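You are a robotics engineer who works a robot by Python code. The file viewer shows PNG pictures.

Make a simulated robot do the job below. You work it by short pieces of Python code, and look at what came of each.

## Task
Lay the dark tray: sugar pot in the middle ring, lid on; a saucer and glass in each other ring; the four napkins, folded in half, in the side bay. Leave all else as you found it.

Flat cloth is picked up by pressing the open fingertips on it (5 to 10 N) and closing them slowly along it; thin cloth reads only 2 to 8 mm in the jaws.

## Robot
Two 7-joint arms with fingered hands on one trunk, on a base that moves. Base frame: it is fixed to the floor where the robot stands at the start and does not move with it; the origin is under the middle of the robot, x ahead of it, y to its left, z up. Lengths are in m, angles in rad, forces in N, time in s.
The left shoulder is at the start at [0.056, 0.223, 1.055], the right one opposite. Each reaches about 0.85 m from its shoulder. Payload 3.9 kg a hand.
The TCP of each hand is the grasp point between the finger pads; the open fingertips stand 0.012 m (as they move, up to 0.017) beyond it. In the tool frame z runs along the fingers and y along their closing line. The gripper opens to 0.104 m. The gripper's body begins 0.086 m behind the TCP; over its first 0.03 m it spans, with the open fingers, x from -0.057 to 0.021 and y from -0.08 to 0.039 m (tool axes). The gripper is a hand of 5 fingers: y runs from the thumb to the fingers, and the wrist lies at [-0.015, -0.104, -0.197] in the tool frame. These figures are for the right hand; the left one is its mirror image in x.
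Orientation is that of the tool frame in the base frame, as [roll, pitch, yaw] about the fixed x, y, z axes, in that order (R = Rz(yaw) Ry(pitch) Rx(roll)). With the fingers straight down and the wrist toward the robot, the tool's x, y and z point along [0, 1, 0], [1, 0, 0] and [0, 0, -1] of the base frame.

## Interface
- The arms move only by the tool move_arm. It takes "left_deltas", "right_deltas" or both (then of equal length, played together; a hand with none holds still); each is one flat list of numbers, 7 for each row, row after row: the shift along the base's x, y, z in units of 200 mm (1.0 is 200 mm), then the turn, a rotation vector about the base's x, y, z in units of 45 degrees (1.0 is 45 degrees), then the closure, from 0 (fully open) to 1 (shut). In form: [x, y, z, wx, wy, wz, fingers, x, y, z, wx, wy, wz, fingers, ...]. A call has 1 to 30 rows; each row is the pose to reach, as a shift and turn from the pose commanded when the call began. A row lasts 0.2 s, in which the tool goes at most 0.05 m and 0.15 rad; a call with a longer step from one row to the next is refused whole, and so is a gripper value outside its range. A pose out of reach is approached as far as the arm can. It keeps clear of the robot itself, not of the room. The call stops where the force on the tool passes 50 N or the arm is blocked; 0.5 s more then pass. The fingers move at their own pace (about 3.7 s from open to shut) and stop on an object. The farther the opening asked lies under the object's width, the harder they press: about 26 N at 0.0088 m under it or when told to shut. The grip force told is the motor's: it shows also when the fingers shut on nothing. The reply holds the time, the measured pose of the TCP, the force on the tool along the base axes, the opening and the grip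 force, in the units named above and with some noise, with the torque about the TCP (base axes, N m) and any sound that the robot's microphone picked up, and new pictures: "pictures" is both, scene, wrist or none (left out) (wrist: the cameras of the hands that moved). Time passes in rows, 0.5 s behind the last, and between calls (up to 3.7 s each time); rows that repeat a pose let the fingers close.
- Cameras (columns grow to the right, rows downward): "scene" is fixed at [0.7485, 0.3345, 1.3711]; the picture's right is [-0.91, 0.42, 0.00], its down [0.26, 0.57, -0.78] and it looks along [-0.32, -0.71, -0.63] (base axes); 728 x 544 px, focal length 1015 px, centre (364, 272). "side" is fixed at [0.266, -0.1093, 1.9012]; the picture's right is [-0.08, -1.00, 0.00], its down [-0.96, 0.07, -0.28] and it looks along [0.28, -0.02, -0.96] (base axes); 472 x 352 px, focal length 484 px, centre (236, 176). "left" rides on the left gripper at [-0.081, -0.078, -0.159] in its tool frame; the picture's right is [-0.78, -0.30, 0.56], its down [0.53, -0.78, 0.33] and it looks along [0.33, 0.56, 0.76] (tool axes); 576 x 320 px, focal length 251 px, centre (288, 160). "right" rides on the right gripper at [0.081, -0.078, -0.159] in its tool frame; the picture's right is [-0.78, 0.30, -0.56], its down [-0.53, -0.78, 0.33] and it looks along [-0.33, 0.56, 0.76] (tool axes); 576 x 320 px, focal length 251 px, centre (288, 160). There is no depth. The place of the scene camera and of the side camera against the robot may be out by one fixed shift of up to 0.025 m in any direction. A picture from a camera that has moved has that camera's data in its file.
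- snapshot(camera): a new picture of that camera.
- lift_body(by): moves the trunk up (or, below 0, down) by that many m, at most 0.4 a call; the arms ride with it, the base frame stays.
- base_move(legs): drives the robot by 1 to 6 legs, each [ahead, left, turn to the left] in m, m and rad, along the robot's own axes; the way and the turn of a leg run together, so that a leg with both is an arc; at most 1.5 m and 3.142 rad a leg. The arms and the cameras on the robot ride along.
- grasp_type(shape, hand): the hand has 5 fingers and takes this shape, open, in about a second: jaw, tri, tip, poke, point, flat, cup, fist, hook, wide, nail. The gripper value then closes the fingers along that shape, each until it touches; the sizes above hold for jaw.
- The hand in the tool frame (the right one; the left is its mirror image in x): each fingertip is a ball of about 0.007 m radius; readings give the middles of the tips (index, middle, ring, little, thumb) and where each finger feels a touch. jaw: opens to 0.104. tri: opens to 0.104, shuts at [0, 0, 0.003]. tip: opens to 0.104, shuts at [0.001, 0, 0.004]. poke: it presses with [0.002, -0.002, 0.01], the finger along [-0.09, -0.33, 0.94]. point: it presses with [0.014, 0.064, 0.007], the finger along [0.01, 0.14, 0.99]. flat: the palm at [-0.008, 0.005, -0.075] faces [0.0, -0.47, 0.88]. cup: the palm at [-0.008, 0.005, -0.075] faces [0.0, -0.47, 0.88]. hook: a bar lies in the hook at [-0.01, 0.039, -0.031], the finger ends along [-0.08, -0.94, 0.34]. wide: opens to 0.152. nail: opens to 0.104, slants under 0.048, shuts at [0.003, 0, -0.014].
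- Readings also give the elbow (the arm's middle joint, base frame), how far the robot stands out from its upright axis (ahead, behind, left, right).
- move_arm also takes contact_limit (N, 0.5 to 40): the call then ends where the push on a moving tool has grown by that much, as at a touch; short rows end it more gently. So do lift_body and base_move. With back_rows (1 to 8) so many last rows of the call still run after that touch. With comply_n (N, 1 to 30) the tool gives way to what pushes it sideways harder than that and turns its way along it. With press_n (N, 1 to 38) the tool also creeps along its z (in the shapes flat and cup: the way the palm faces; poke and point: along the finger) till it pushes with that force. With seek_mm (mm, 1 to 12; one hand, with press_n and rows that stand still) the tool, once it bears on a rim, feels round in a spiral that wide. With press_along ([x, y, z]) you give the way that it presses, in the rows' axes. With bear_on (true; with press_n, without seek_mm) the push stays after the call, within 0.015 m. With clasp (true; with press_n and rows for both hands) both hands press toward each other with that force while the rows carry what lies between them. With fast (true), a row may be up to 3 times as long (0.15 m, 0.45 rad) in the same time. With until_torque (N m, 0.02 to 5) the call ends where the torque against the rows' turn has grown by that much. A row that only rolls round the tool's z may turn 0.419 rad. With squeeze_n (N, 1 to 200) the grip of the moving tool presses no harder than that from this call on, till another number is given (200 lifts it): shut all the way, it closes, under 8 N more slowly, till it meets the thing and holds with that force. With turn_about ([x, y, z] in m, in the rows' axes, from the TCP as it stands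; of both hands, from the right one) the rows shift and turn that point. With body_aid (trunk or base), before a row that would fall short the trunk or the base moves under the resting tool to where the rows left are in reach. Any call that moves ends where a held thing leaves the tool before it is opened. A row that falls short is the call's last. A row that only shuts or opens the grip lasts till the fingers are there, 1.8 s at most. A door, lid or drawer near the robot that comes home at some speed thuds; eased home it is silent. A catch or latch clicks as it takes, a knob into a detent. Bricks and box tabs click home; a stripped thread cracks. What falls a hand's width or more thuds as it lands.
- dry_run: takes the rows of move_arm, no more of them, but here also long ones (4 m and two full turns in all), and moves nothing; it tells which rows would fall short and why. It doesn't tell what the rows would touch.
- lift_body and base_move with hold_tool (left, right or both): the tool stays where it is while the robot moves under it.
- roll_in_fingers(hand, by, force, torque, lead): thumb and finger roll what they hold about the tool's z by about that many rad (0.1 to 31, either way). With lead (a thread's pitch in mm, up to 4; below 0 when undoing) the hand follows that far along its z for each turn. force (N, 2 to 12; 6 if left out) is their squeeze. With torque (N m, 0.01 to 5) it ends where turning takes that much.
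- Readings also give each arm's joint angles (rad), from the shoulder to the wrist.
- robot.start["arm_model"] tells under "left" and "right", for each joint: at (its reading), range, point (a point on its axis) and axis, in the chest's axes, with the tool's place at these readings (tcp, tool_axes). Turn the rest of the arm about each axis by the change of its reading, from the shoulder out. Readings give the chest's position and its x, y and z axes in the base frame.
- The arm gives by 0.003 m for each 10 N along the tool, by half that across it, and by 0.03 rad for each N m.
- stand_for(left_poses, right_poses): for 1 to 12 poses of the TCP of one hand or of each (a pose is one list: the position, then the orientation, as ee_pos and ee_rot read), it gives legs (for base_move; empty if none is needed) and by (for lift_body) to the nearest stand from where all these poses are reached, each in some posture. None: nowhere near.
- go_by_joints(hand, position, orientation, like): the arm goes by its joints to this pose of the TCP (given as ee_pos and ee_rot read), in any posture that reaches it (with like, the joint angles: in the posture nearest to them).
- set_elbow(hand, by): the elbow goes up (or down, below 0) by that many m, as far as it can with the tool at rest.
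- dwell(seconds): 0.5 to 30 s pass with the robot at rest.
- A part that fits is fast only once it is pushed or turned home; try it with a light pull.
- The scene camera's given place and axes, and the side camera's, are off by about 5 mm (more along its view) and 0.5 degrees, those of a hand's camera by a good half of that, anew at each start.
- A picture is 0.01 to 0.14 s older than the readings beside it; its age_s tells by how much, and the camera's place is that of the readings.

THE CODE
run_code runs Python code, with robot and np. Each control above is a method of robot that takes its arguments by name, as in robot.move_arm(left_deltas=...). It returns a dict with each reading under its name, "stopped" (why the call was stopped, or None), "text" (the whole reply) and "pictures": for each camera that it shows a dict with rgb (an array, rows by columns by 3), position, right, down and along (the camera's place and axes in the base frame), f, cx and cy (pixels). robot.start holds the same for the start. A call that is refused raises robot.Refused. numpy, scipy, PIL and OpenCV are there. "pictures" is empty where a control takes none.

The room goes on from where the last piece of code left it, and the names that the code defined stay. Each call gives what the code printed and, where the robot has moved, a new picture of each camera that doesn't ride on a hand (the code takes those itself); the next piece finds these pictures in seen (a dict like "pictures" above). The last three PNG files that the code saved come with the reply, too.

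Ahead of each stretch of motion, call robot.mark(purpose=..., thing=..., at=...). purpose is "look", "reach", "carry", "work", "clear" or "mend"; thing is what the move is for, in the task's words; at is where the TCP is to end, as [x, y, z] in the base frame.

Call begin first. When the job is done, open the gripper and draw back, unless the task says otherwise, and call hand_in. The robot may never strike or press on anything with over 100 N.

Request:
begin()

```text
The code runs in /workdir/runs/start0.
t: 0.0
left_ee_pos: [0.4609, 0.0985, 0.9447]
left_ee_rot: [-3.14, -0.002, 1.571]
left_ft_force: [0.0, 0.0, 0.0]
left_torque: [0.0, 0.0, 0.0]
left_grip_width: 0.1037
left_gripper_force: 0.1
left_shape: jaw
left_fingertips: [[-0.006, 0.0585, 0.0026], [0.0118, 0.0589, 0.0034], [0.0278, 0.0596, -0.0002], [0.0435, 0.0573, -0.019], [0.0001, -0.0592, 0.002]]
left_joint angles: [1.815, 0.665, -1.344, 2.169, 1.133, -1.7, 1.426]
left_elbow: [0.325, 0.41, 1.082]
right_ee_pos: [0.456, -0.3436, 0.9692]
right_ee_rot: [-3.14, 0.0, 1.569]
right_ft_force: [0.0, 0.0, 0.0]
right_torque: [0.0, 0.0, 0.0]
right_grip_width: 0.1037
right_gripper_force: 0.0
right_shape: jaw
right_fingertips: [[0.0063, 0.0581, 0.0036], [-0.0118, 0.0591, 0.0042], [-0.0281, 0.0582, 0.0], [-0.0425, 0.0572, -0.0201], [0.0003, -0.0591, 0.002]]
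right_joint angles: [1.108, 1.218, -0.414, 2.124, 1.236, -1.67, 0.663]
right_elbow: [0.165, -0.528, 1.0]
trunk travel left (down, up): [-0.179, 0.212]
robot x, y, heading: [-0.0019, 0.0002, -0.002]
stands out: [0.54, 0.42, 0.48, 0.61]
chest position: [0.0182, -0.0011, 1.061]
chest axes: [[0.9868, 0.0002, -0.1621], [0.0, 1.0, 0.001], [0.1621, -0.001, 0.9868]]
at 0 s; pictures: scene, side
```

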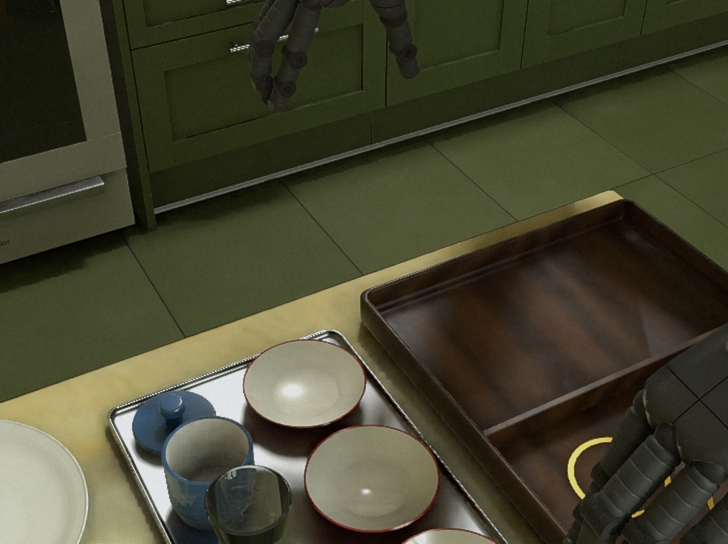

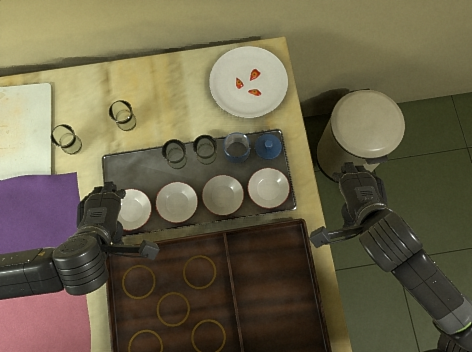

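```python
from PIL import Image
import numpy as np
print(robot.start.keys())
for k,v in robot.start['pictures'].items():
    print(k,{a:(b if a!='rgb' else b.shape) for a,b in v.items()})
print(robot.start['arm_model'])
def save(p,name,s=2,box=None):
    im=Image.fromarray(np.array(p['rgb']).astype('uint8'))
    if box: im=im.crop(box)
    im=im.resize((int(im.width*s),int(im.height*s)),Image.LANCZOS)
    im.save(name)
P={}
for c in ['side','left','right']:
    r=robot.snapshot(camera=c); P[c]=r['pictures'][c]
save(P['side'],'side.png',3); save(P['left'],'left.png',2); save(P['right'],'right.png',2)
```

```text
dict_keys(['stopped', 'text', 't', 'left_ee_pos', 'left_ee_rot', 'left_ft_force', 'left_torque', 'left_grip_width', 'left_gripper_force', 'left_shape', 'left_fingertips', 'left_joint angles', 'left_elbow', 'right_ee_pos', 'right_ee_rot', 'right_ft_force', 'right_torque', 'right_grip_width', 'right_gripper_force', 'right_shape', 'right_fingertips', 'right_joint angles', 'right_elbow', 'trunk travel left (down, up)', 'robot x, y, heading', 'stands out', 'chest position', 'chest axes', 'pictures', 'arm_model'])
scene {'position': array([0.7485, 0.3345, 1.3711]), 'right': array([-0.9097,  0.4153,  0.    ]), 'down': array([ 0.2596,  0.5687, -0.7805]), 'along': array([-0.3242, -0.71  , -0.6252]), 'f': 1015.1, 'cx': 364.0, 'cy': 272.0, 'age_s': 0.101, 'rgb': (544, 728, 3)}
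right {'position': array([ 0.3779, -0.2628,  1.1279]), 'right': array([ 0.2965, -0.7771,  0.5552]), 'down': array([-0.779 , -0.5331, -0.3302]), 'along': array([ 0.5525, -0.3346, -0.7634]), 'f': 250.9, 'cx': 288.0, 'cy': 160.0, 'age_s': 0.016, 'rgb': (320, 576, 3)}
left {'position': array([0.3823, 0.0176, 1.1039]), 'right': array([-0.2979, -0.7755, -0.5567]), 'down': array([-0.7781,  0.5351, -0.329 ]), 'along': array([ 0.5531,  0.3351, -0.7628]), 'f': 250.9, 'cx': 288.0, 'cy': 160.0, 'age_s': 0.035, 'rgb': (320, 576, 3)}
side {'position': array([ 0.266 , -0.1093,  1.9012]), 'right': array([-0.0759, -0.9971,  0.    ]), 'down': array([-0.9578,  0.0729, -0.278 ]), 'along': array([ 0.2772, -0.0211, -0.9606]), 'f': 483.6, 'cx': 236.0, 'cy': 176.0, 'age_s': 0.102, 'rgb': (352, 472, 3)}
{'left': {'at': [1.81479, 0.6641, -1.3446, 2.17032, 1.13289, -1.70047, 1.42663], 'range': [[-1.15192, 2.96706], [-0.40143, 2.56563], [-2.56563, 2.56563], [0.03491, 2.51327], [-2.86234, 2.86234], [-2.00713, 2.00713], [-3.00197, 3.00197]], 'point': [[0.0384, 0.1546, 0.0003], [0.0384, 0.2241, 0.0002], [0.1135, 0.2847, 0.019], [0.2992, 0.4107, 0.07], [0.3183, 0.3173, 0.0959], [0.3193, 0.1155, 0.1357], [0.3591, 0.1155, 0.0977]], 'axis': [[-0.0002, -1.0, 0.001], [-0.243, 0.001, 0.97], [-0.764, -0.6164, -0.1907], [0.3709, -0.1776, -0.9115], [-0.005, 0.9812, -0.1932], [-0.6838, -0.1443, -0.7153], [-0.7229, 0.0006, 0.6909]], 'slides': [False, False, False, False, False, False, False], 'tcp': [0.4542, 0.1004, -0.0421], 'tool_axes': [[0.0, 1.0, -0.0008], [0.9869, 0.0001, 0.1615], [0.1615, -0.0008, -0.9869]]}, 'right': {'at': [1.10811, 1.21807, -0.41364, 2.12407, 1.23517, -1.67028, 0.6627], 'range': [[-1.15192, 2.96706], [-0.40143, 2.56563], [-2.56563, 2.56563], [0.03491, 2.51327], [-2.86234, 2.86234], [-2.00713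, 2.00713], [-3.00197, 3.00197]], 'point': [[0.0383, -0.1525, 0.0006], [0.0383, -0.222, 0.0007], [0.0687, -0.3142, -0.0144], [0.1545, -0.5267, -0.0364], [0.2133, -0.482, 0.0293], [0.3102, -0.3562, 0.1599], [0.35, -0.3563, 0.1219]], 'axis': [[-0.0002, -1.0, 0.001], [-0.4451, -0.0008, -0.8955], [0.3092, -0.9386, -0.1528], [-0.5907, -0.3155, 0.7426], [0.4716, 0.6118, 0.6351], [0.4236, -0.7888, 0.4454], [0.7228, -0.002, -0.6911]], 'slides': [False, False, False, False, False, False, False], 'tcp': [0.4452, -0.3416, -0.0179], 'tool_axes': [[0.002, 1.0, -0.0009], [0.9869, -0.0018, 0.1614], [0.1614, -0.0012, -0.9869]]}}
at 0 s; pictures: side.png, left.png, right.png
```

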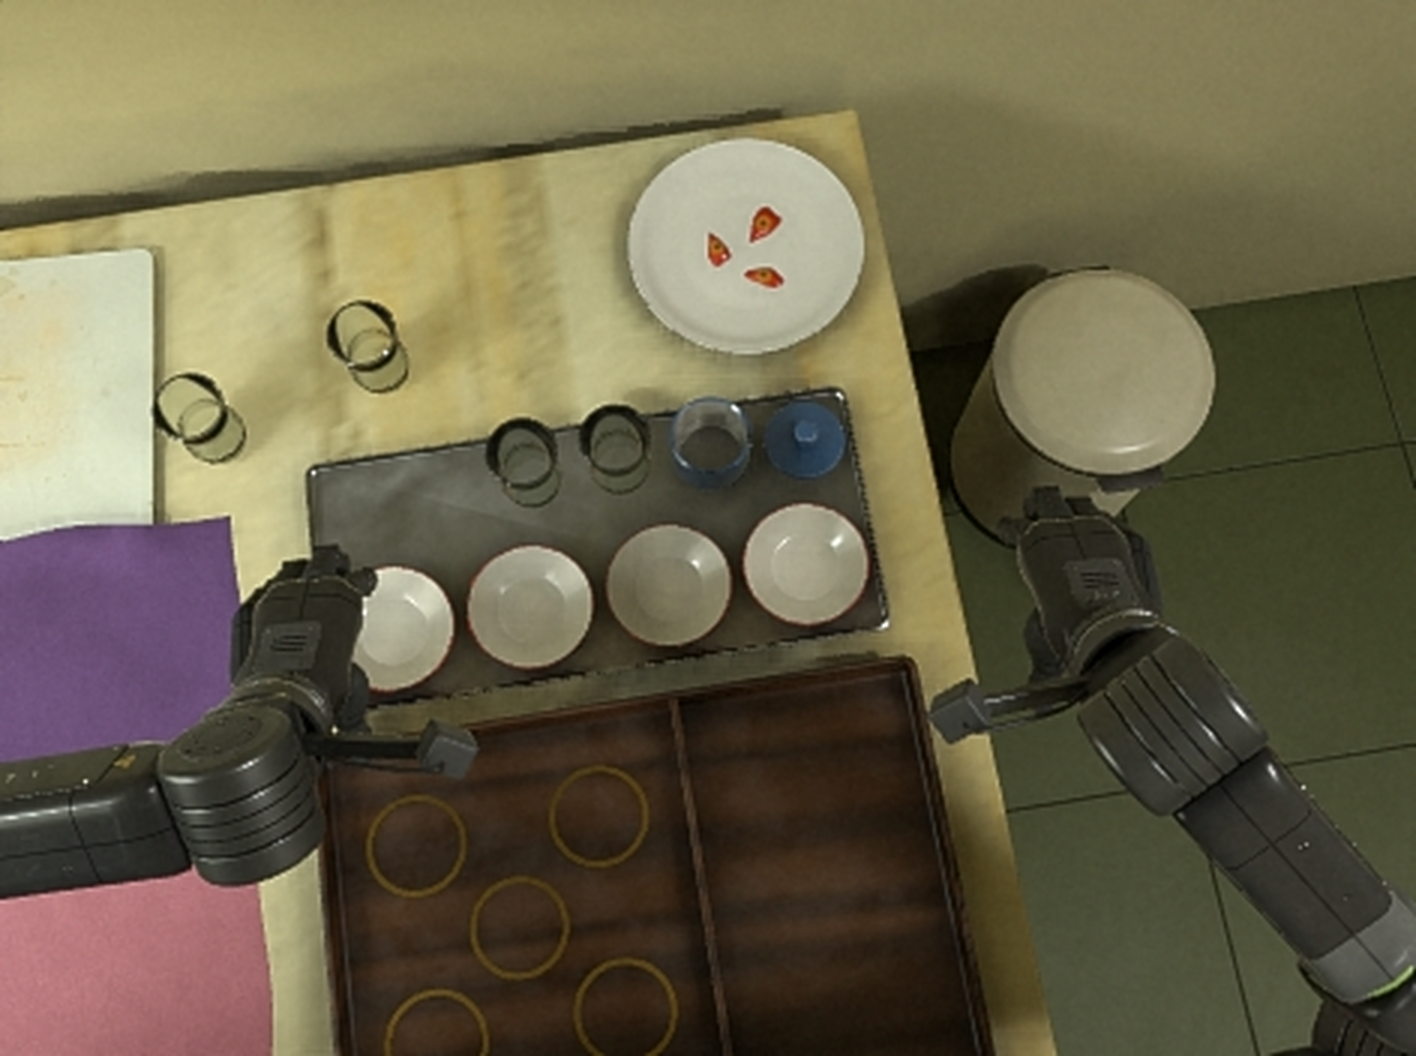

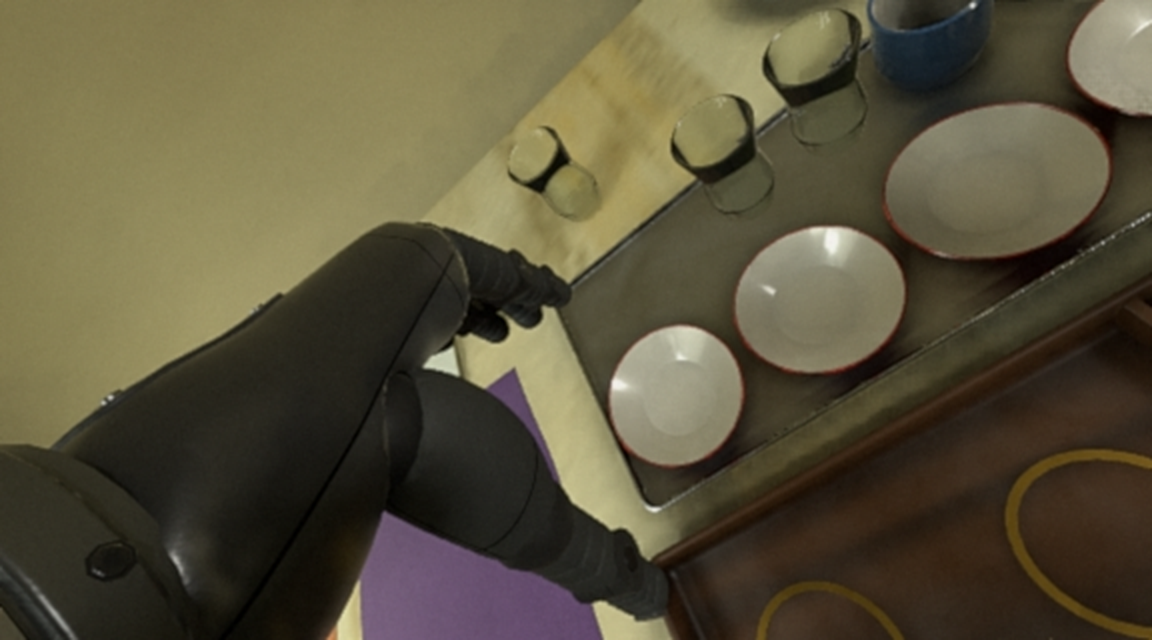

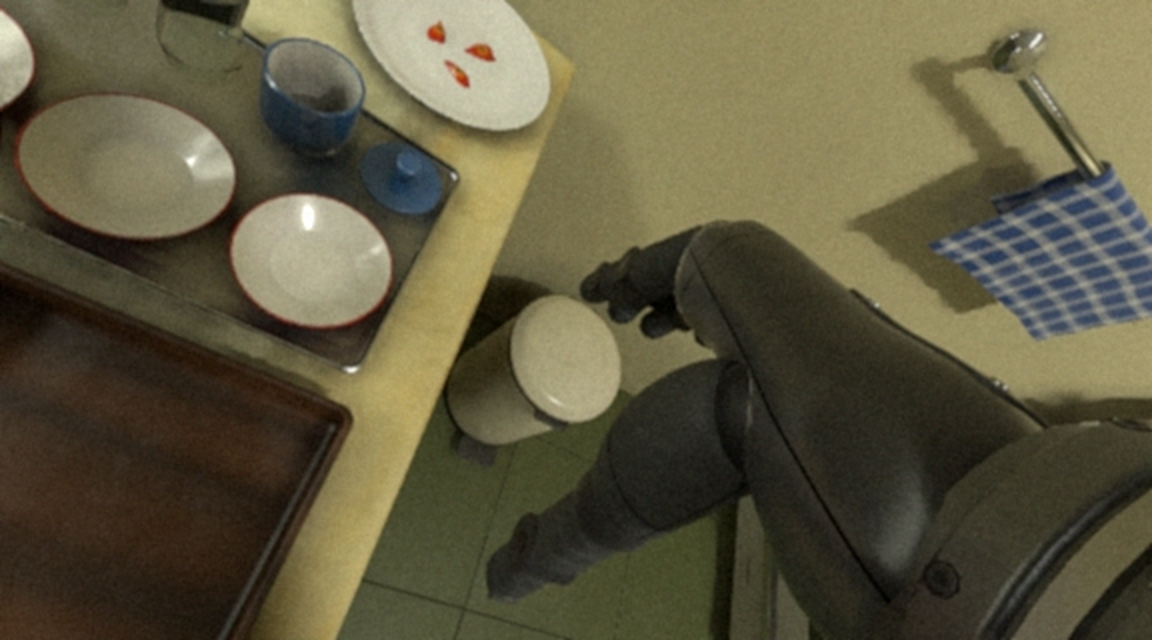

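```python
import cv2
from scipy.spatial.transform import Rotation as Rot
from scipy.optimize import least_squares
def ray(p,u,v):
    d=np.array(p['along'])+np.array(p['right'])*(u-p['cx'])/p['f']+np.array(p['down'])*(v-p['cy'])/p['f']
    return np.array(p['position']),d/np.linalg.norm(d)
def onz(p,u,v,z):
    o,d=ray(p,u,v); return o+d*(z-o[2])/d[2]
def proj(p,X):
    X=np.asarray(X,float)-np.array(p['position'])
    w=X@np.array(p['along'])
    return np.stack([p['cx']+p['f']*(X@np.array(p['right']))/w,p['cy']+p['f']*(X@np.array(p['down']))/w],-1)
def tri(obs):
    A=np.zeros((3,3));b=np.zeros(3)
    for p,u,v in obs:
        o,d=ray(p,u,v);M=np.eye(3)-np.outer(d,d);A+=M;b+=M@o
    X=np.linalg.solve(A,b)
    return X,[np.round(proj(p,X)-[u,v],1) for p,u,v in obs]
def avg(cam,n=6):
    ps=[robot.snapshot(camera=cam)['pictures'][cam] for i in range(n)]
    p=dict(ps[-1]); p['rgb']=np.mean([q['rgb'].astype(float) for q in ps],0).round().astype('uint8'); return p
for c in ['side','left','right','scene']:
    P[c]=avg(c)
P0=dict(P)
def gam(p,g=0.7):
    q=dict(p); q['rgb']=(255*(p['rgb']/255.)**g).astype('uint8'); return q
save(gam(P['scene']),'scene.png',2)
save(gam(P['side']),'side.png',5,(80,90,340,352))
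save(gam(P['left']),'left.png',3.5,(200,0,576,320))
```

```text
at 0 s; pictures: scene.png, side.png, left.png
```

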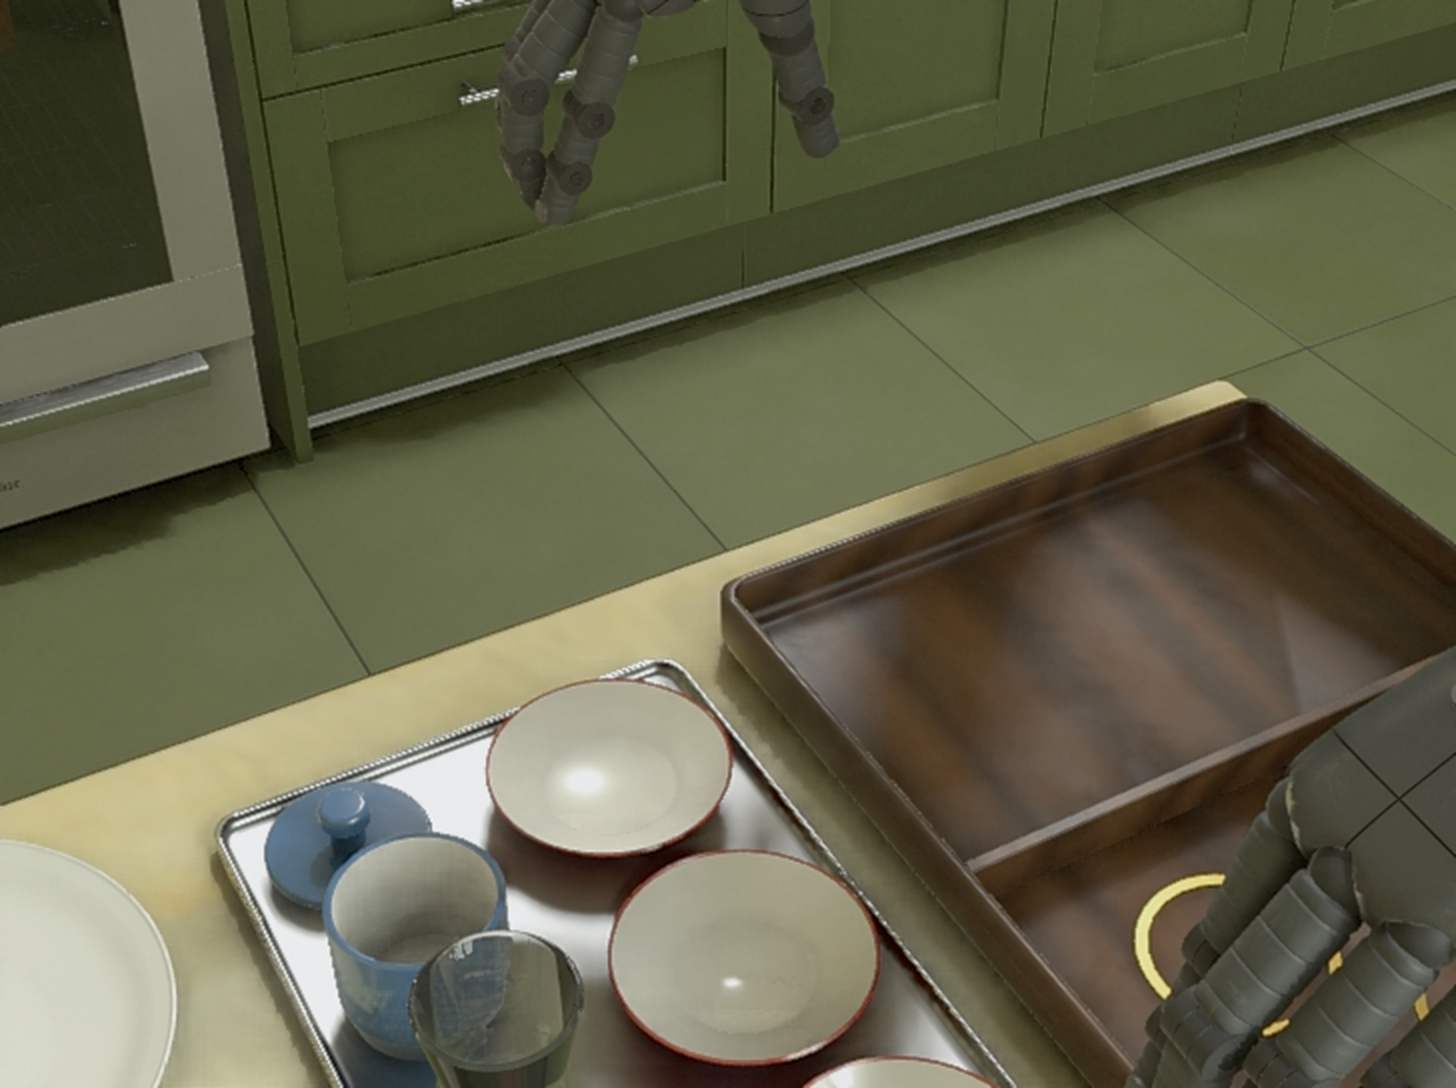

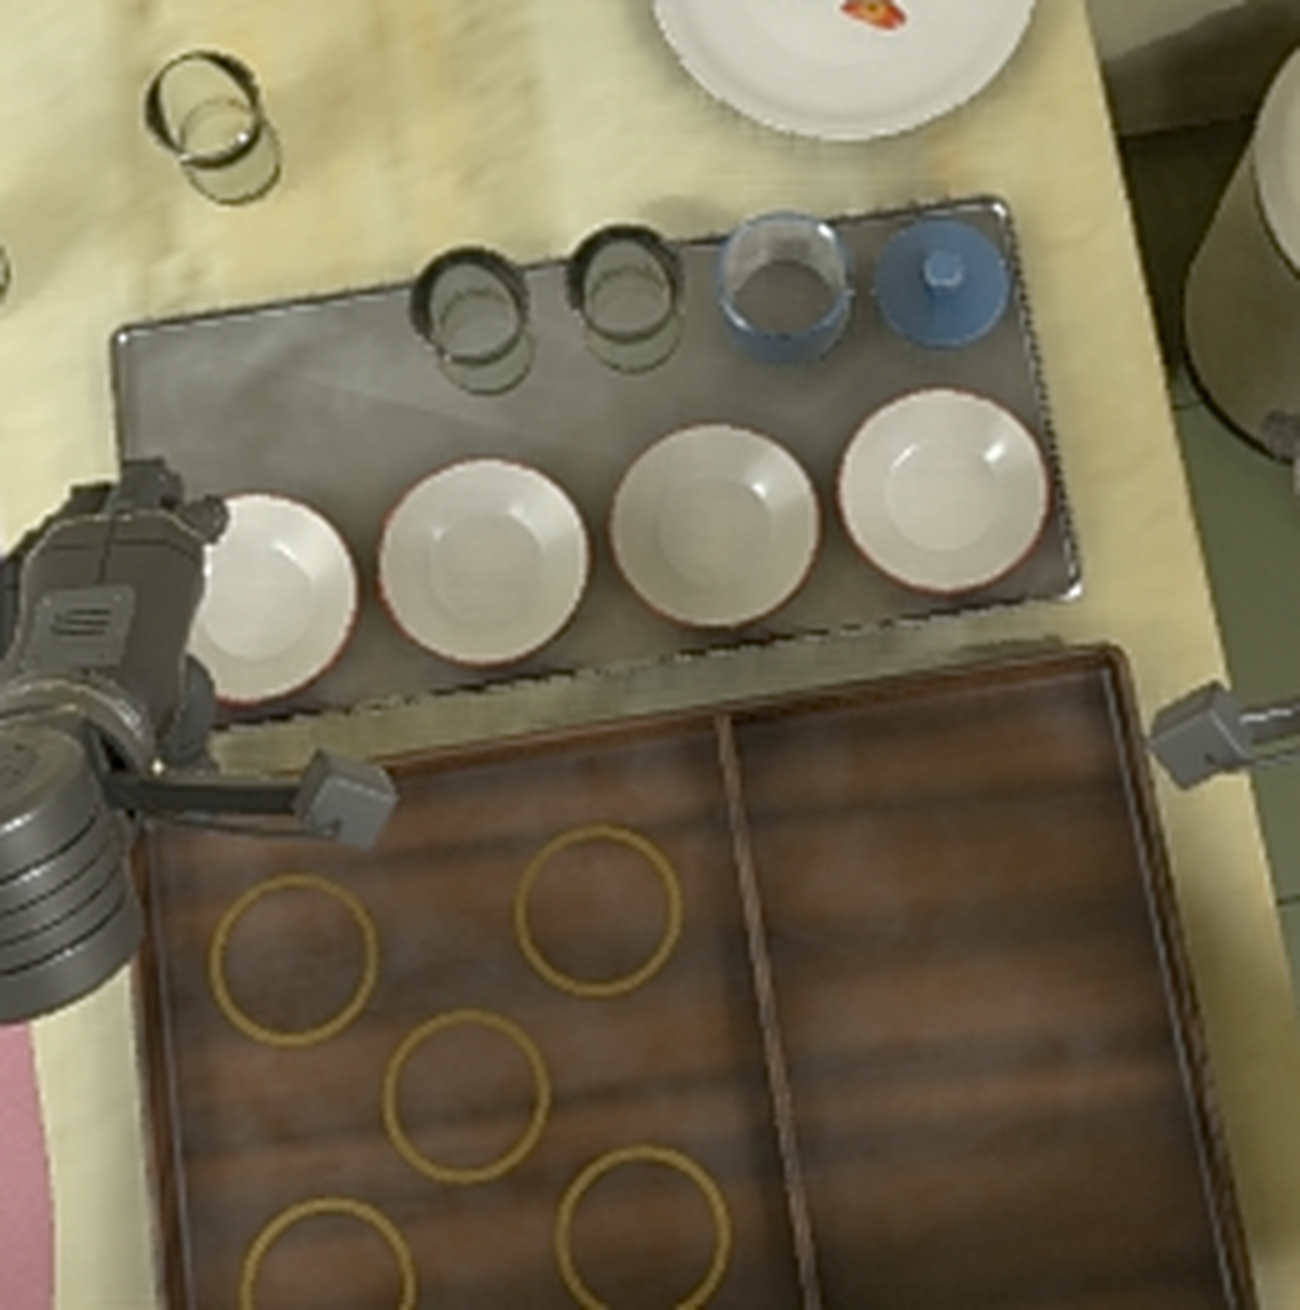

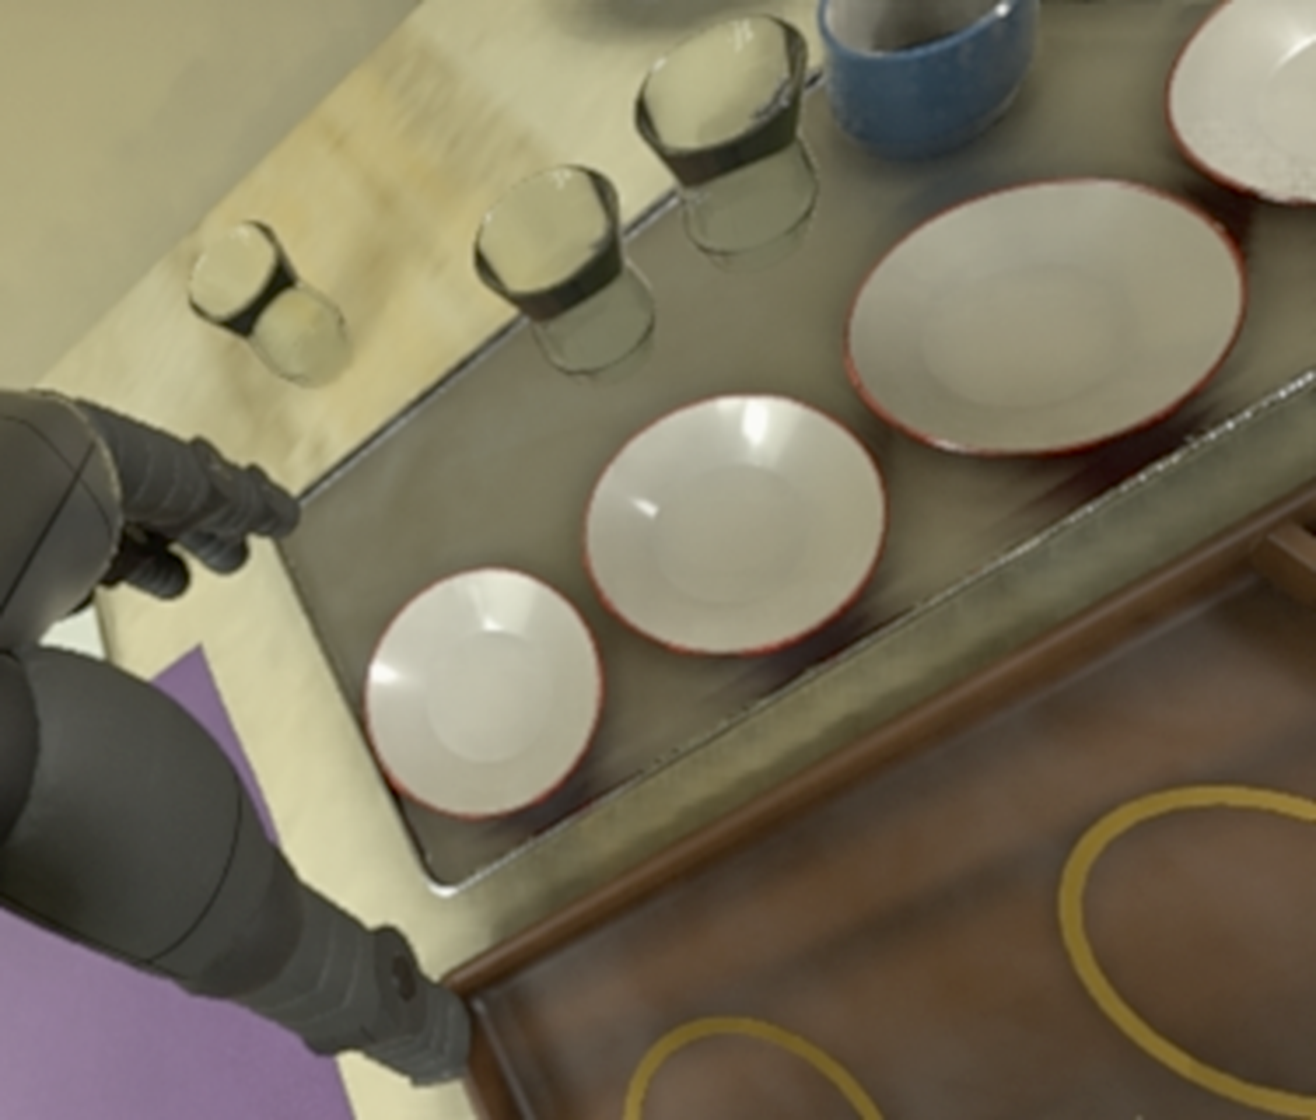

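```python
def pts(name_s,box,l):  # from enlarged picture to pixels
    return [((box[0]+x/name_s),(box[1]+y/name_s)) for x,y in l]
sc=lambda x,y:(P['scene'],x/2,y/2)
sd=lambda x,y:(P['side'],80+x/5,90+y/5)
lf=lambda x,y:(P['left'],200+x/3.5,y/3.5)
rt=lambda x,y:(P['right'],x/2,y/2)
print('saucer4',tri([sc(609,766),sd(943,490),rt(311,260)]))
print('saucer3',tri([sc(744,955),sd(715,525),rt(126,166),lf(1045,316)]))
print('saucer2',tri([sd(483,561),lf(736,524)]))
print('saucer1',tri([sd(252,597),lf(485,692)]))
print('knob',tri([sc(342,806),sd(943,268),rt(407,160)]))
print('pot rim',tri([sc(414,898),sd(784,273),rt(313,78)]))
print('tray corner',tri([sc(730,588),sd(1120,652),rt(348,412)]))
print('steel corner',tri([sc(668,662),sd(1076,594),rt(352,370)]))
print('table corner far',tri([(P['side'],857/3,110/3),rt(575,66)]))
print('divider',tri([sc(972,866),sd(724,716),lf(1270,535)]))
print('glassA rim',tri([sc(497,995),sd(625,283),lf(722,90)]))
print('glassB rim',tri([sd(470,303),lf(548,228)]))
print('glassC rim',tri([sd(205,108),lf(236,273)]))
print('glassC base',tri([sd(232,153),lf(300,335)]))
```

```text
saucer4 (array([ 0.54834584, -0.21365888,  0.78650964]), [array([3.1, 3.7]), array([2.1, 1.4]), array([ 1.1, -4.3])])
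saucer3 (array([ 0.53639059, -0.10698865,  0.78424469]), [array([5. , 0.3]), array([3.4, 2.8]), array([ 1.8, -1.4]), array([-10.9,  -1.4])])
saucer2 (array([0.52807234, 0.00412728, 0.782675  ]), [array([3.2, 2.6]), array([-8.3, -1.4])])
saucer1 (array([0.5476836 , 0.13578893, 0.69431615]), [array([ 1.3, -0.6]), array([-1.3,  1.5])])
knob (array([ 0.65577161, -0.22283482,  0.80037754]), [array([2.2, 4.4]), array([2. , 1.1]), array([ 0.6, -3.3])])
pot rim (array([ 0.64959826, -0.14629861,  0.82221476]), [array([1.6, 6.2]), array([2.5, 1.7]), array([ 0.6, -4.9])])
tray corner (array([ 0.46394126, -0.2848729 ,  0.79955661]), [array([0.9, 0.8]), array([1.3, 0.6]), array([-0.6, -2.4])])
steel corner (array([ 0.4971577, -0.2733364,  0.776375 ]), [array([2.7, 2.1]), array([2.3, 0.6]), array([-0.6, -3.6])])
table corner far (array([ 0.98180967, -0.30104407,  0.74613627]), [array([ 0.8, -0.2]), array([-0.7, -0.4])])
divider (array([ 0.44541954, -0.1004993 ,  0.797254  ]), [array([4. , 0.5]), array([1.4, 1.9]), array([-8.4, -5.4])])
glassA rim (array([ 0.64075939, -0.07415428,  0.84858076]), [array([3.8, 4.2]), array([3.4, 1.7]), array([-6.9, -1.6])])
glassB rim (array([ 0.64069365, -0.00152503,  0.84143637]), [array([3.3, 1. ]), array([-6. ,  1.8])])
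glassC rim (array([0.75717208, 0.12431443, 0.82935725]), [array([ 2.4, -0.4]), array([-2.5,  2. ])])
glassC base (array([0.75961176, 0.12532499, 0.76759429]), [array([ 2.1, -0.3]), array([-2.1,  1.6])])
at 0 s; pictures: none, as the robot has not moved
```

```python
from scipy.ndimage import map_coordinates, gaussian_filter
def circ(c,r,n=72):
    t=np.linspace(0,2*np.pi,n,endpoint=False)
    return np.stack([c[0]+r*np.cos(t),c[1]+r*np.sin(t),np.full(n,c[2])],1)
def redmap(p):
    a=p['rgb'].astype(float); return (a[...,0]-a[...,1])/(a.sum(2)/3+20)
def yelmap(p):
    a=p['rgb'].astype(float); return (a[...,1]-a[...,2])/60.
def ridge(p,m,uv,w,thr):
    c=uv.mean(0); out=[]
    tang=np.roll(uv,-1,0)-np.roll(uv,1,0)
    for q,t in zip(uv,tang):
        n=np.array([t[1],-t[0]]);n/=np.linalg.norm(n)
        s=np.arange(-w,w+.01,.25); xy=q+s[:,None]*n
        if xy[:,0].min()<1 or xy[:,1].min()<1 or xy[:,0].max()>m.shape[1]-2 or xy[:,1].max()>m.shape[0]-2: continue
        v=map_coordinates(m,[xy[:,1]-.5,xy[:,0]-.5],order=1)
        i=v.argmax()
        base=max(v[:i+1].min(),v[i:].min())
        if v[i]-base<thr: continue
        h=(v[i]+base)/2
        a=i;b=i
        while a>0 and v[a-1]>h:a-=1
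        while b<len(v)-1 and v[b+1]>h:b+=1
        ww=v[a:b+1]-h
        out.append((xy[a:b+1]*ww[:,None]).sum(0)/ww.sum())
    return np.array(out).reshape(-1,2)
def ell_pts(q,n=72):
    (x,y),(a,b),ang=cv2.fitEllipse(np.float32(q))
    t=np.linspace(0,2*np.pi,n,endpoint=False);A=np.radians(ang)
    e=np.stack([a/2*np.cos(t),b/2*np.sin(t)],1)@np.array([[np.cos(A),np.sin(A)],[-np.sin(A),np.cos(A)]])
    return e+[x,y]
def track(p,m,ctr_uv,z,r,w=5,thr=.05):
    c=onz(p,*ctr_uv,z); uv=proj(p,circ(c,r))
    q=ridge(p,m,uv,w,thr)
    for it in range(3):
        if len(q)<12: break
        f=least_squares(lambda x:[np.hypot(*(onz(p,u,v,z)[:2]-x[:2]))-x[2] for u,v in q],[c[0],c[1],r],loss='cauchy',f_scale=.001).x
        c=np.array([f[0],f[1],z]); r=f[2]
        q=ridge(p,m,proj(p,circ(c,r)),3 if it else 4,thr)
    return q,c,r
OBS=[]
S={'s1':[sd(252,597),lf(485,692)],'s2':[sd(483,561),lf(736,524)],'s3':[sc(744,955),sd(715,525),rt(126,166),lf(1045,316)],'s4':[sc(609,766),sd(943,490),rt(311,260)]}
def cname(p): return [k for k in P if P[k] is p][0]
for k,l in S.items():
    for p,u,v in l:
        q,c,r=track(p,redmap(p),(u,v),.784,.05,w=7,thr=.06)
        print(k,cname(p),len(q),c.round(4),round(r,4)); OBS.append((k,cname(p),q))
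Rg={'rFL':[sd(294,960),lf(760,1190)],'rFR':[sd(598,910),sc(1235,955),lf(1290,950)],'rM':[sd(466,1096)],'rNR':[sd(643,1233)],'rNL':[sd(328,1287)]}
for k,l in Rg.items():
    for p,u,v in l:
        q,c,r=track(p,yelmap(p),(u,v),.765,.038,w=12 if cname(p)!='side' else 5,thr=.25)
        print(k,cname(p),len(q),c.round(4),round(r,4)); OBS.append((k,cname(p),q))
from PIL import ImageDraw
ims=[]
for c in ['scene','left','right']:
    im=Image.fromarray(gam(P[c])['rgb']).resize((P[c]['rgb'].shape[1]*2,P[c]['rgb'].shape[0]*2),Image.LANCZOS);d=ImageDraw.Draw(im)
    for k,cn,q in OBS:
        if cn==c:
            for u,v in q: d.ellipse([2*u-1.5,2*v-1.5,2*u+1.5,2*v+1.5],fill='cyan')
    im.save(c+'.png')
```

```text
s1 side 41 [0.5254 0.1206 0.784 ] 0.0512
s1 left 71 [0.5163 0.1105 0.784 ] 0.0508
s2 side 70 [0.5348 0.0106 0.784 ] 0.0512
s2 left 72 [5.243e-01 2.000e-04 7.840e-01] 0.0505
s3 scene 67 [ 0.5391 -0.1102  0.784 ] 0.0505
s3 side 69 [ 0.5438 -0.0996  0.784 ] 0.0509
s3 right 72 [ 0.538  -0.1101  0.784 ] 0.0498
s3 left 72 [ 0.5323 -0.1099  0.784 ] 0.0503
s4 scene 71 [ 0.5476 -0.2217  0.784 ] 0.0506
s4 side 72 [ 0.5529 -0.2096  0.784 ] 0.0513
s4 right 72 [ 0.5467 -0.2186  0.784 ] 0.0503
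rFL side 64 [0.358  0.1078 0.765 ] 0.036
rFL left 27 [0.3472 0.0991 0.765 ] 0.0366
rFR side 60 [ 0.3697 -0.0328  0.765 ] 0.0361
rFR scene 30 [ 0.3604 -0.0466  0.765 ] 0.0364
rFR left 40 [ 0.3579 -0.0435  0.765 ] 0.0366
rM side 72 [0.2915 0.0314 0.765 ] 0.035
rNR side 50 [ 0.225  -0.0447  0.765 ] 0.0361
rNL side 39 [0.2134 0.0958 0.765 ] 0.036
at 0 s; pictures: scene.png, left.png, right.png
```

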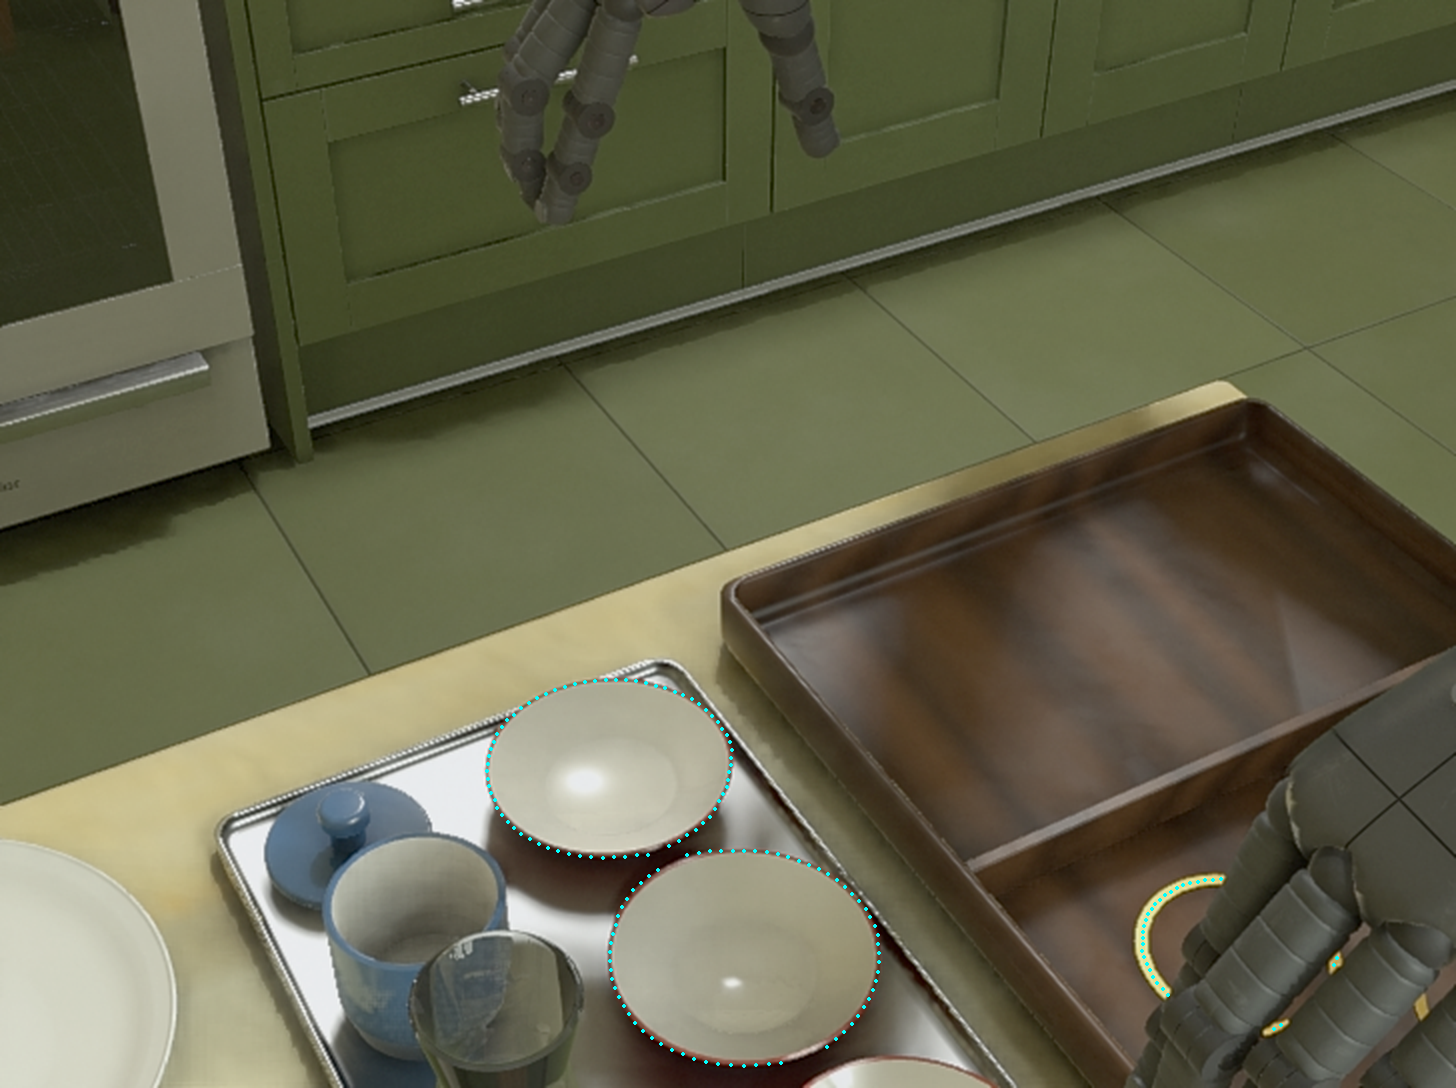

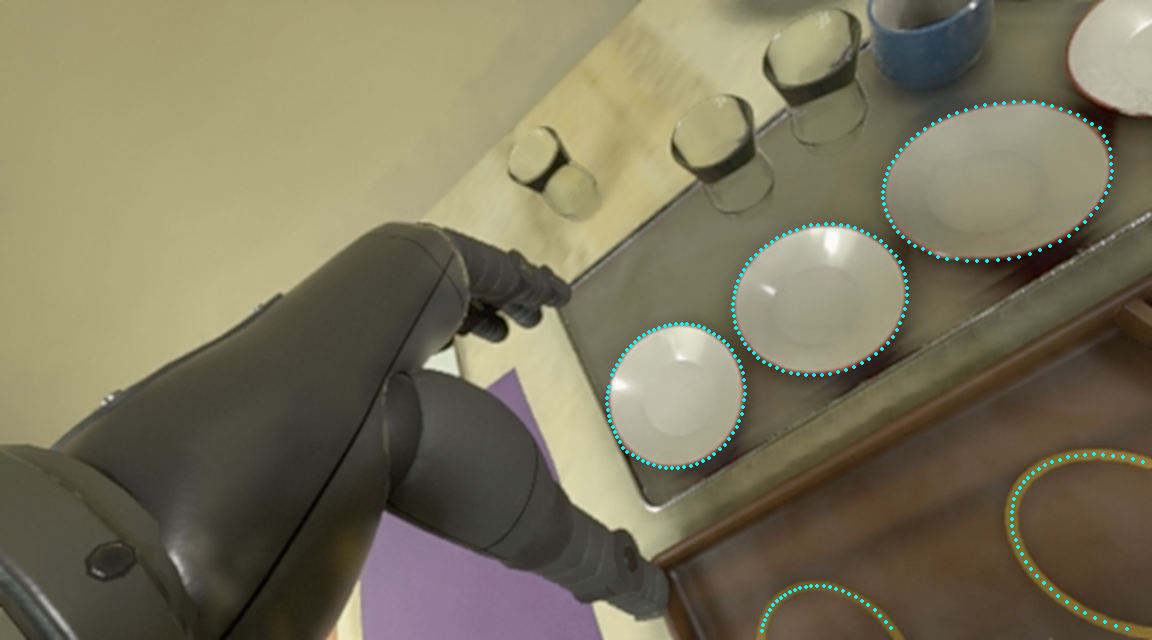

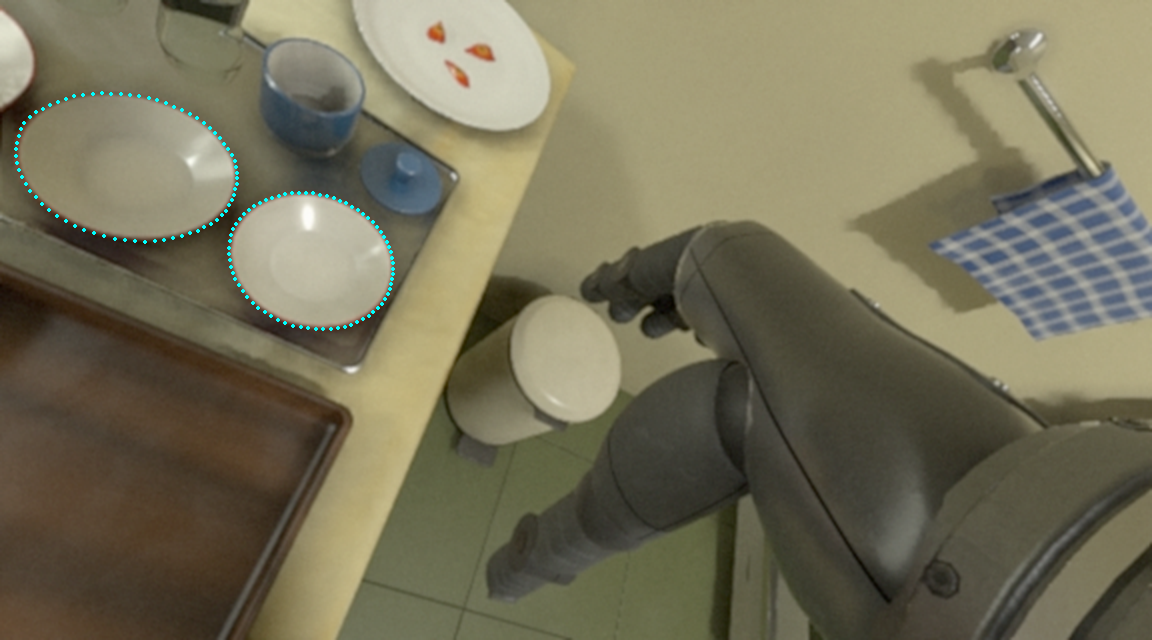

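```python
def corr(p,x):
    q=dict(p); B=np.stack([p['right'],p['down'],p['along']],1)
    B2=B@Rot.from_rotvec(x[3:6]).as_matrix()
    q['position']=np.array(p['position'])+B@x[:3]; q['right'],q['down'],q['along']=B2.T; return q
def onzv(p,q,z):
    d=np.array(p['along'])+np.outer((q[:,0]-p['cx'])/p['f'],p['right'])+np.outer((q[:,1]-p['cy'])/p['f'],p['down'])
    o=np.array(p['position']); return o+d*((z-o[2])/d[:,2])[:,None]
cams=['scene','side','left','right']; keys=['s1','s2','s3','s4','rFL','rFR','rM','rNR','rNL']
init={'s1':[.517,.11],'s2':[.525,0],'s3':[.535,-.11],'s4':[.545,-.22],'rFL':[.347,.099],'rFR':[.358,-.043],'rM':[.281,.021],'rNR':[.215,-.055],'rNL':[.203,.086]}
PT={'knob':[sc(342,802),sd(943,268),rt(407,158)],'potrim':[sc(414,898),sd(784,273),rt(313,78)],'tc':[sc(730,588),sd(1120,652),rt(348,412)],'stc':[sc(668,662),sd(1076,594),rt(352,370)]}
PT={k:[(cname(p),u,v) for p,u,v in l] for k,l in PT.items()}
st=robot.start
def toolR(r,h): return Rot.from_euler('xyz',r[h+'_ee_rot']).as_matrix()
tipsR=np.array(st['right_ee_pos'])+np.array(st['right_fingertips'])@toolR(st,'right').T
tipsL=np.array(st['left_ee_pos'])+np.array(st['left_fingertips'])@toolR(st,'left').T
print(proj(P['scene'],tipsR)*2); print(proj(P['right'],tipsR)*2); print(proj(P['left'],tipsL)*2)
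def res(x):
    C={c:corr(P0[c],x[6*i:6*i+6]) for i,c in enumerate(cams)}
    zs,rs,zr,rr=x[24:28]; o=[]
    for k,cn,q in OBS:
        i=keys.index(k); c=x[28+2*i:30+2*i]; z,r=(zs,rs) if k[0]=='s' else (zr,rr)
        X=onzv(C[cn],q,z); o+=list((np.hypot(*(X[:,:2]-c).T)-r)/.0015)
    for k,l in PT.items():
        X,_=tri([(C[c],u,v) for c,u,v in l])
        for c,u,v in l: o+=list((proj(C[c],X)-[u,v])/1.5)
    for i,c in enumerate(cams):
        o+=list(x[6*i:6*i+3]/(.012 if i<2 else .002)); o+=list(x[6*i+3:6*i+6]/(.007 if i<2 else .004))
    return np.array(o)
x0=np.r_[np.zeros(24),.784,.0505,.765,.036,np.ravel([init[k] for k in keys])]
s=least_squares(res,x0,loss='soft_l1'); x=s.x
print(x[:24].reshape(4,6).round(4)); print(x[24:28].round(4)); 
POS={k:x[28+2*i:30+2*i] for i,k in enumerate(keys)}; print({k:v.round(4) for k,v in POS.items()})
CC={c:x[6*i:6*i+6].copy() for i,c in enumerate(cams)}
C={c:corr(P0[c],CC[c]) for c in cams}
for k,l in PT.items(): print(k,tri([(C[c],u,v) for c,u,v in l]))
def ortho(p,z,xr,yr,res=.001,g=.7,grid=.05):
    xs=np.arange(xr[1],xr[0],-res); ys=np.arange(yr[1],yr[0],-res)
    X,Y=np.meshgrid(xs,ys,indexing='ij'); W=np.stack([X,Y,np.full_like(X,z)],-1)
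    uv=proj(p,W); w=(W-p['position'])@p['along']; uv[w<=0]=-10
    im=cv2.remap(gam(p,g)['rgb'],np.float32(uv[...,0]-.5),np.float32(uv[...,1]-.5),cv2.INTER_CUBIC)
    im=Image.fromarray(im); d=ImageDraw.Draw(im)
    if grid:
        for gx in np.arange(np.ceil(xr[0]/grid),xr[1]/grid)*grid:
            d.text((2,(xr[1]-gx)/res-5),'%.2f'%gx,fill='cyan')
            for gy in np.arange(np.ceil(yr[0]/grid),yr[1]/grid)*grid:
                a,b=(yr[1]-gy)/res,(xr[1]-gx)/res; d.line([a-3,b,a+3,b],fill='cyan'); d.line([a,b-3,a,b+3],fill='cyan')
        for gy in np.arange(np.ceil(yr[0]/grid),yr[1]/grid)*grid: d.text(((yr[1]-gy)/res-10,2),'%.2f'%gy,fill='cyan')
    return im
ortho(C['side'],.762,(.1,1.05),(-.4,.6),.0008).save('o.png')
```

```text
[[562.35330487 225.87108682]
 [544.1623836  207.16712793]
 [531.68799765 179.59928824]
 [518.74428521 119.4400361 ]
 [819.99134072 157.15109844]]
[[594.35334214 291.55008902]
 [624.21698073 312.15595978]
 [655.57278968 329.48877663]
 [709.41970702 334.06099128]
 [509.94666318 574.31759582]]
[[556.30900094 290.21829182]
 [527.59154547 311.64354018]
 [496.8514597  326.35651518]
 [443.95769057 335.51392744]
 [641.86203344 573.61464332]]
[[ 0.0029 -0.0033  0.0118 -0.0034  0.0034 -0.0072]
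 [ 0.0056 -0.0011  0.0159 -0.009   0.0028  0.0035]
 [ 0.0001 -0.0011  0.0021  0.0008 -0.0001 -0.0058]
 [-0.0001  0.0005 -0.0045 -0.0007 -0.0043  0.0002]]
[0.7885 0.0498 0.7772 0.0349]
{'s1': array([0.5162, 0.1081]), 's2': array([5.249e-01, 1.000e-04]), 's3': array([ 0.5333, -0.1081]), 's4': array([ 0.542 , -0.2162]), 'rFL': array([0.3514, 0.0949]), 'rFR': array([ 0.3621, -0.0421]), 'rM': array([0.2863, 0.0208]), 'rNR': array([ 0.2214, -0.0532]), 'rNL': array([0.2107, 0.084 ])}
knob (array([ 0.64666972, -0.22351823,  0.80429559]), [array([1.9, 0.2]), array([-0.5, -0.3]), array([1.1, 0.5])])
potrim (array([ 0.6408039 , -0.14831252,  0.82458179]), [array([1.1, 1.1]), array([-0.1,  0.6]), array([ 1.6, -0.5])])
tc (array([ 0.45791808, -0.28598209,  0.79865363]), [array([-0.2, -0.4]), array([-0.7, -0.3]), array([0.4, 1.2])])
stc (array([ 0.49070875, -0.27434828,  0.77605549]), [array([1.6, 0.5]), array([ 0.2, -0.4]), array([ 0.3, -0.1])])
at 0 s; pictures: o.png
```

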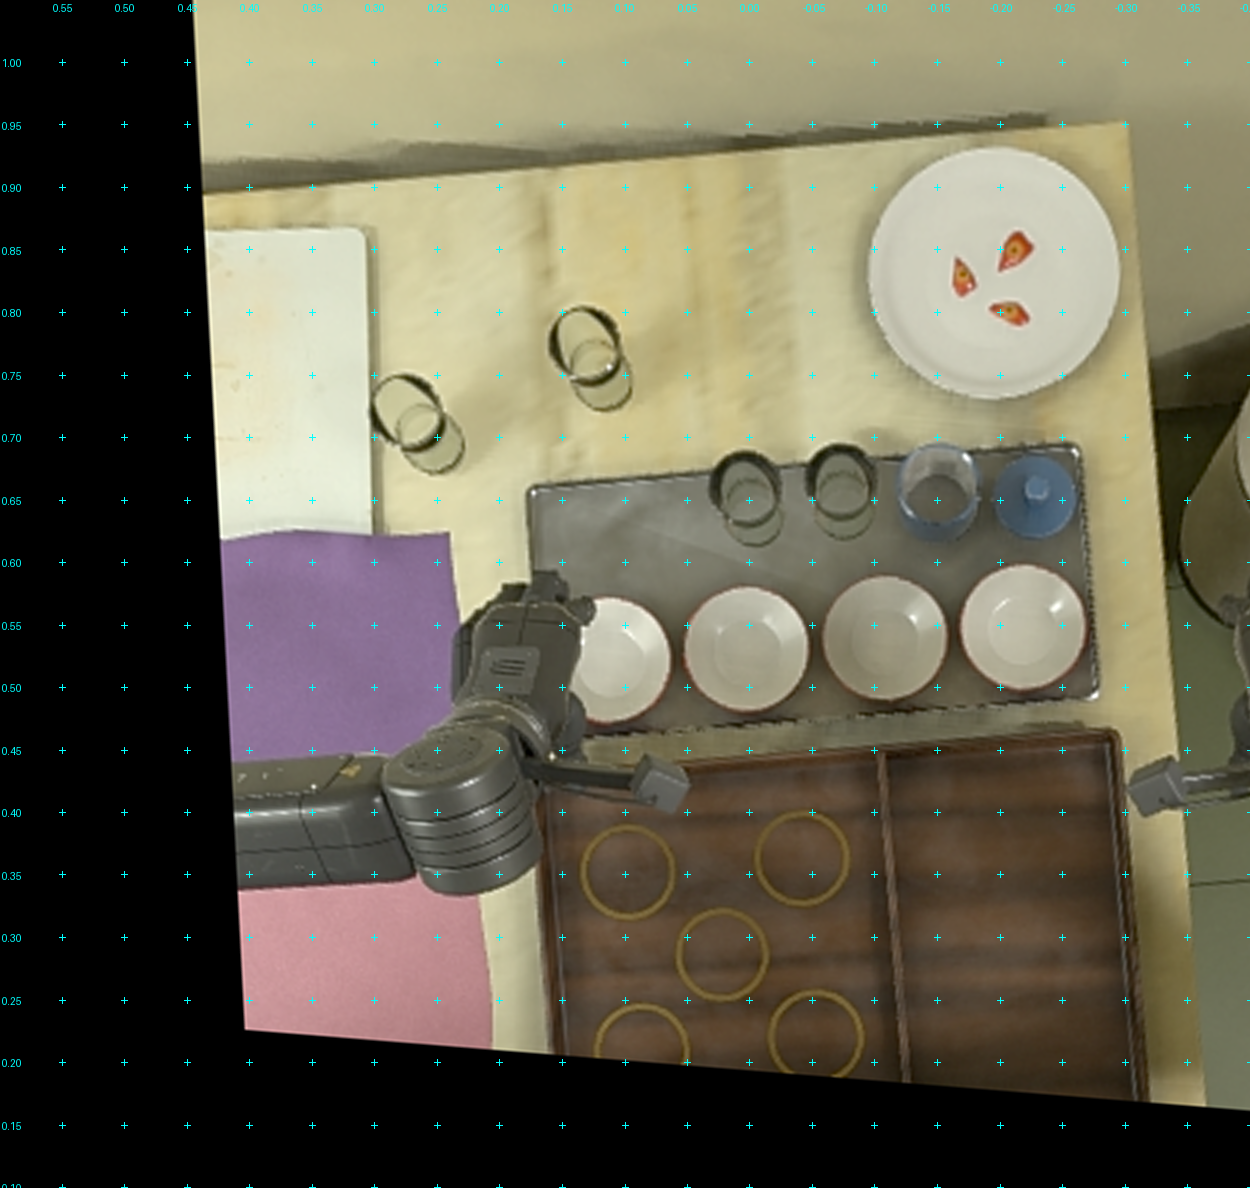

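```python
P['scene']=avg('scene',8);P['right']=avg('right',8);P['left']=avg('left',8)
save(gam(P['scene']),'scene.png',6,(110,370,320,544))
save(gam(P['right']),'right.png',7,(60,0,240,120))
save(gam(P['left']),'left.png',5,(240,0,510,125))
```

```text
at 0 s; pictures: scene.png, right.png, left.png
```

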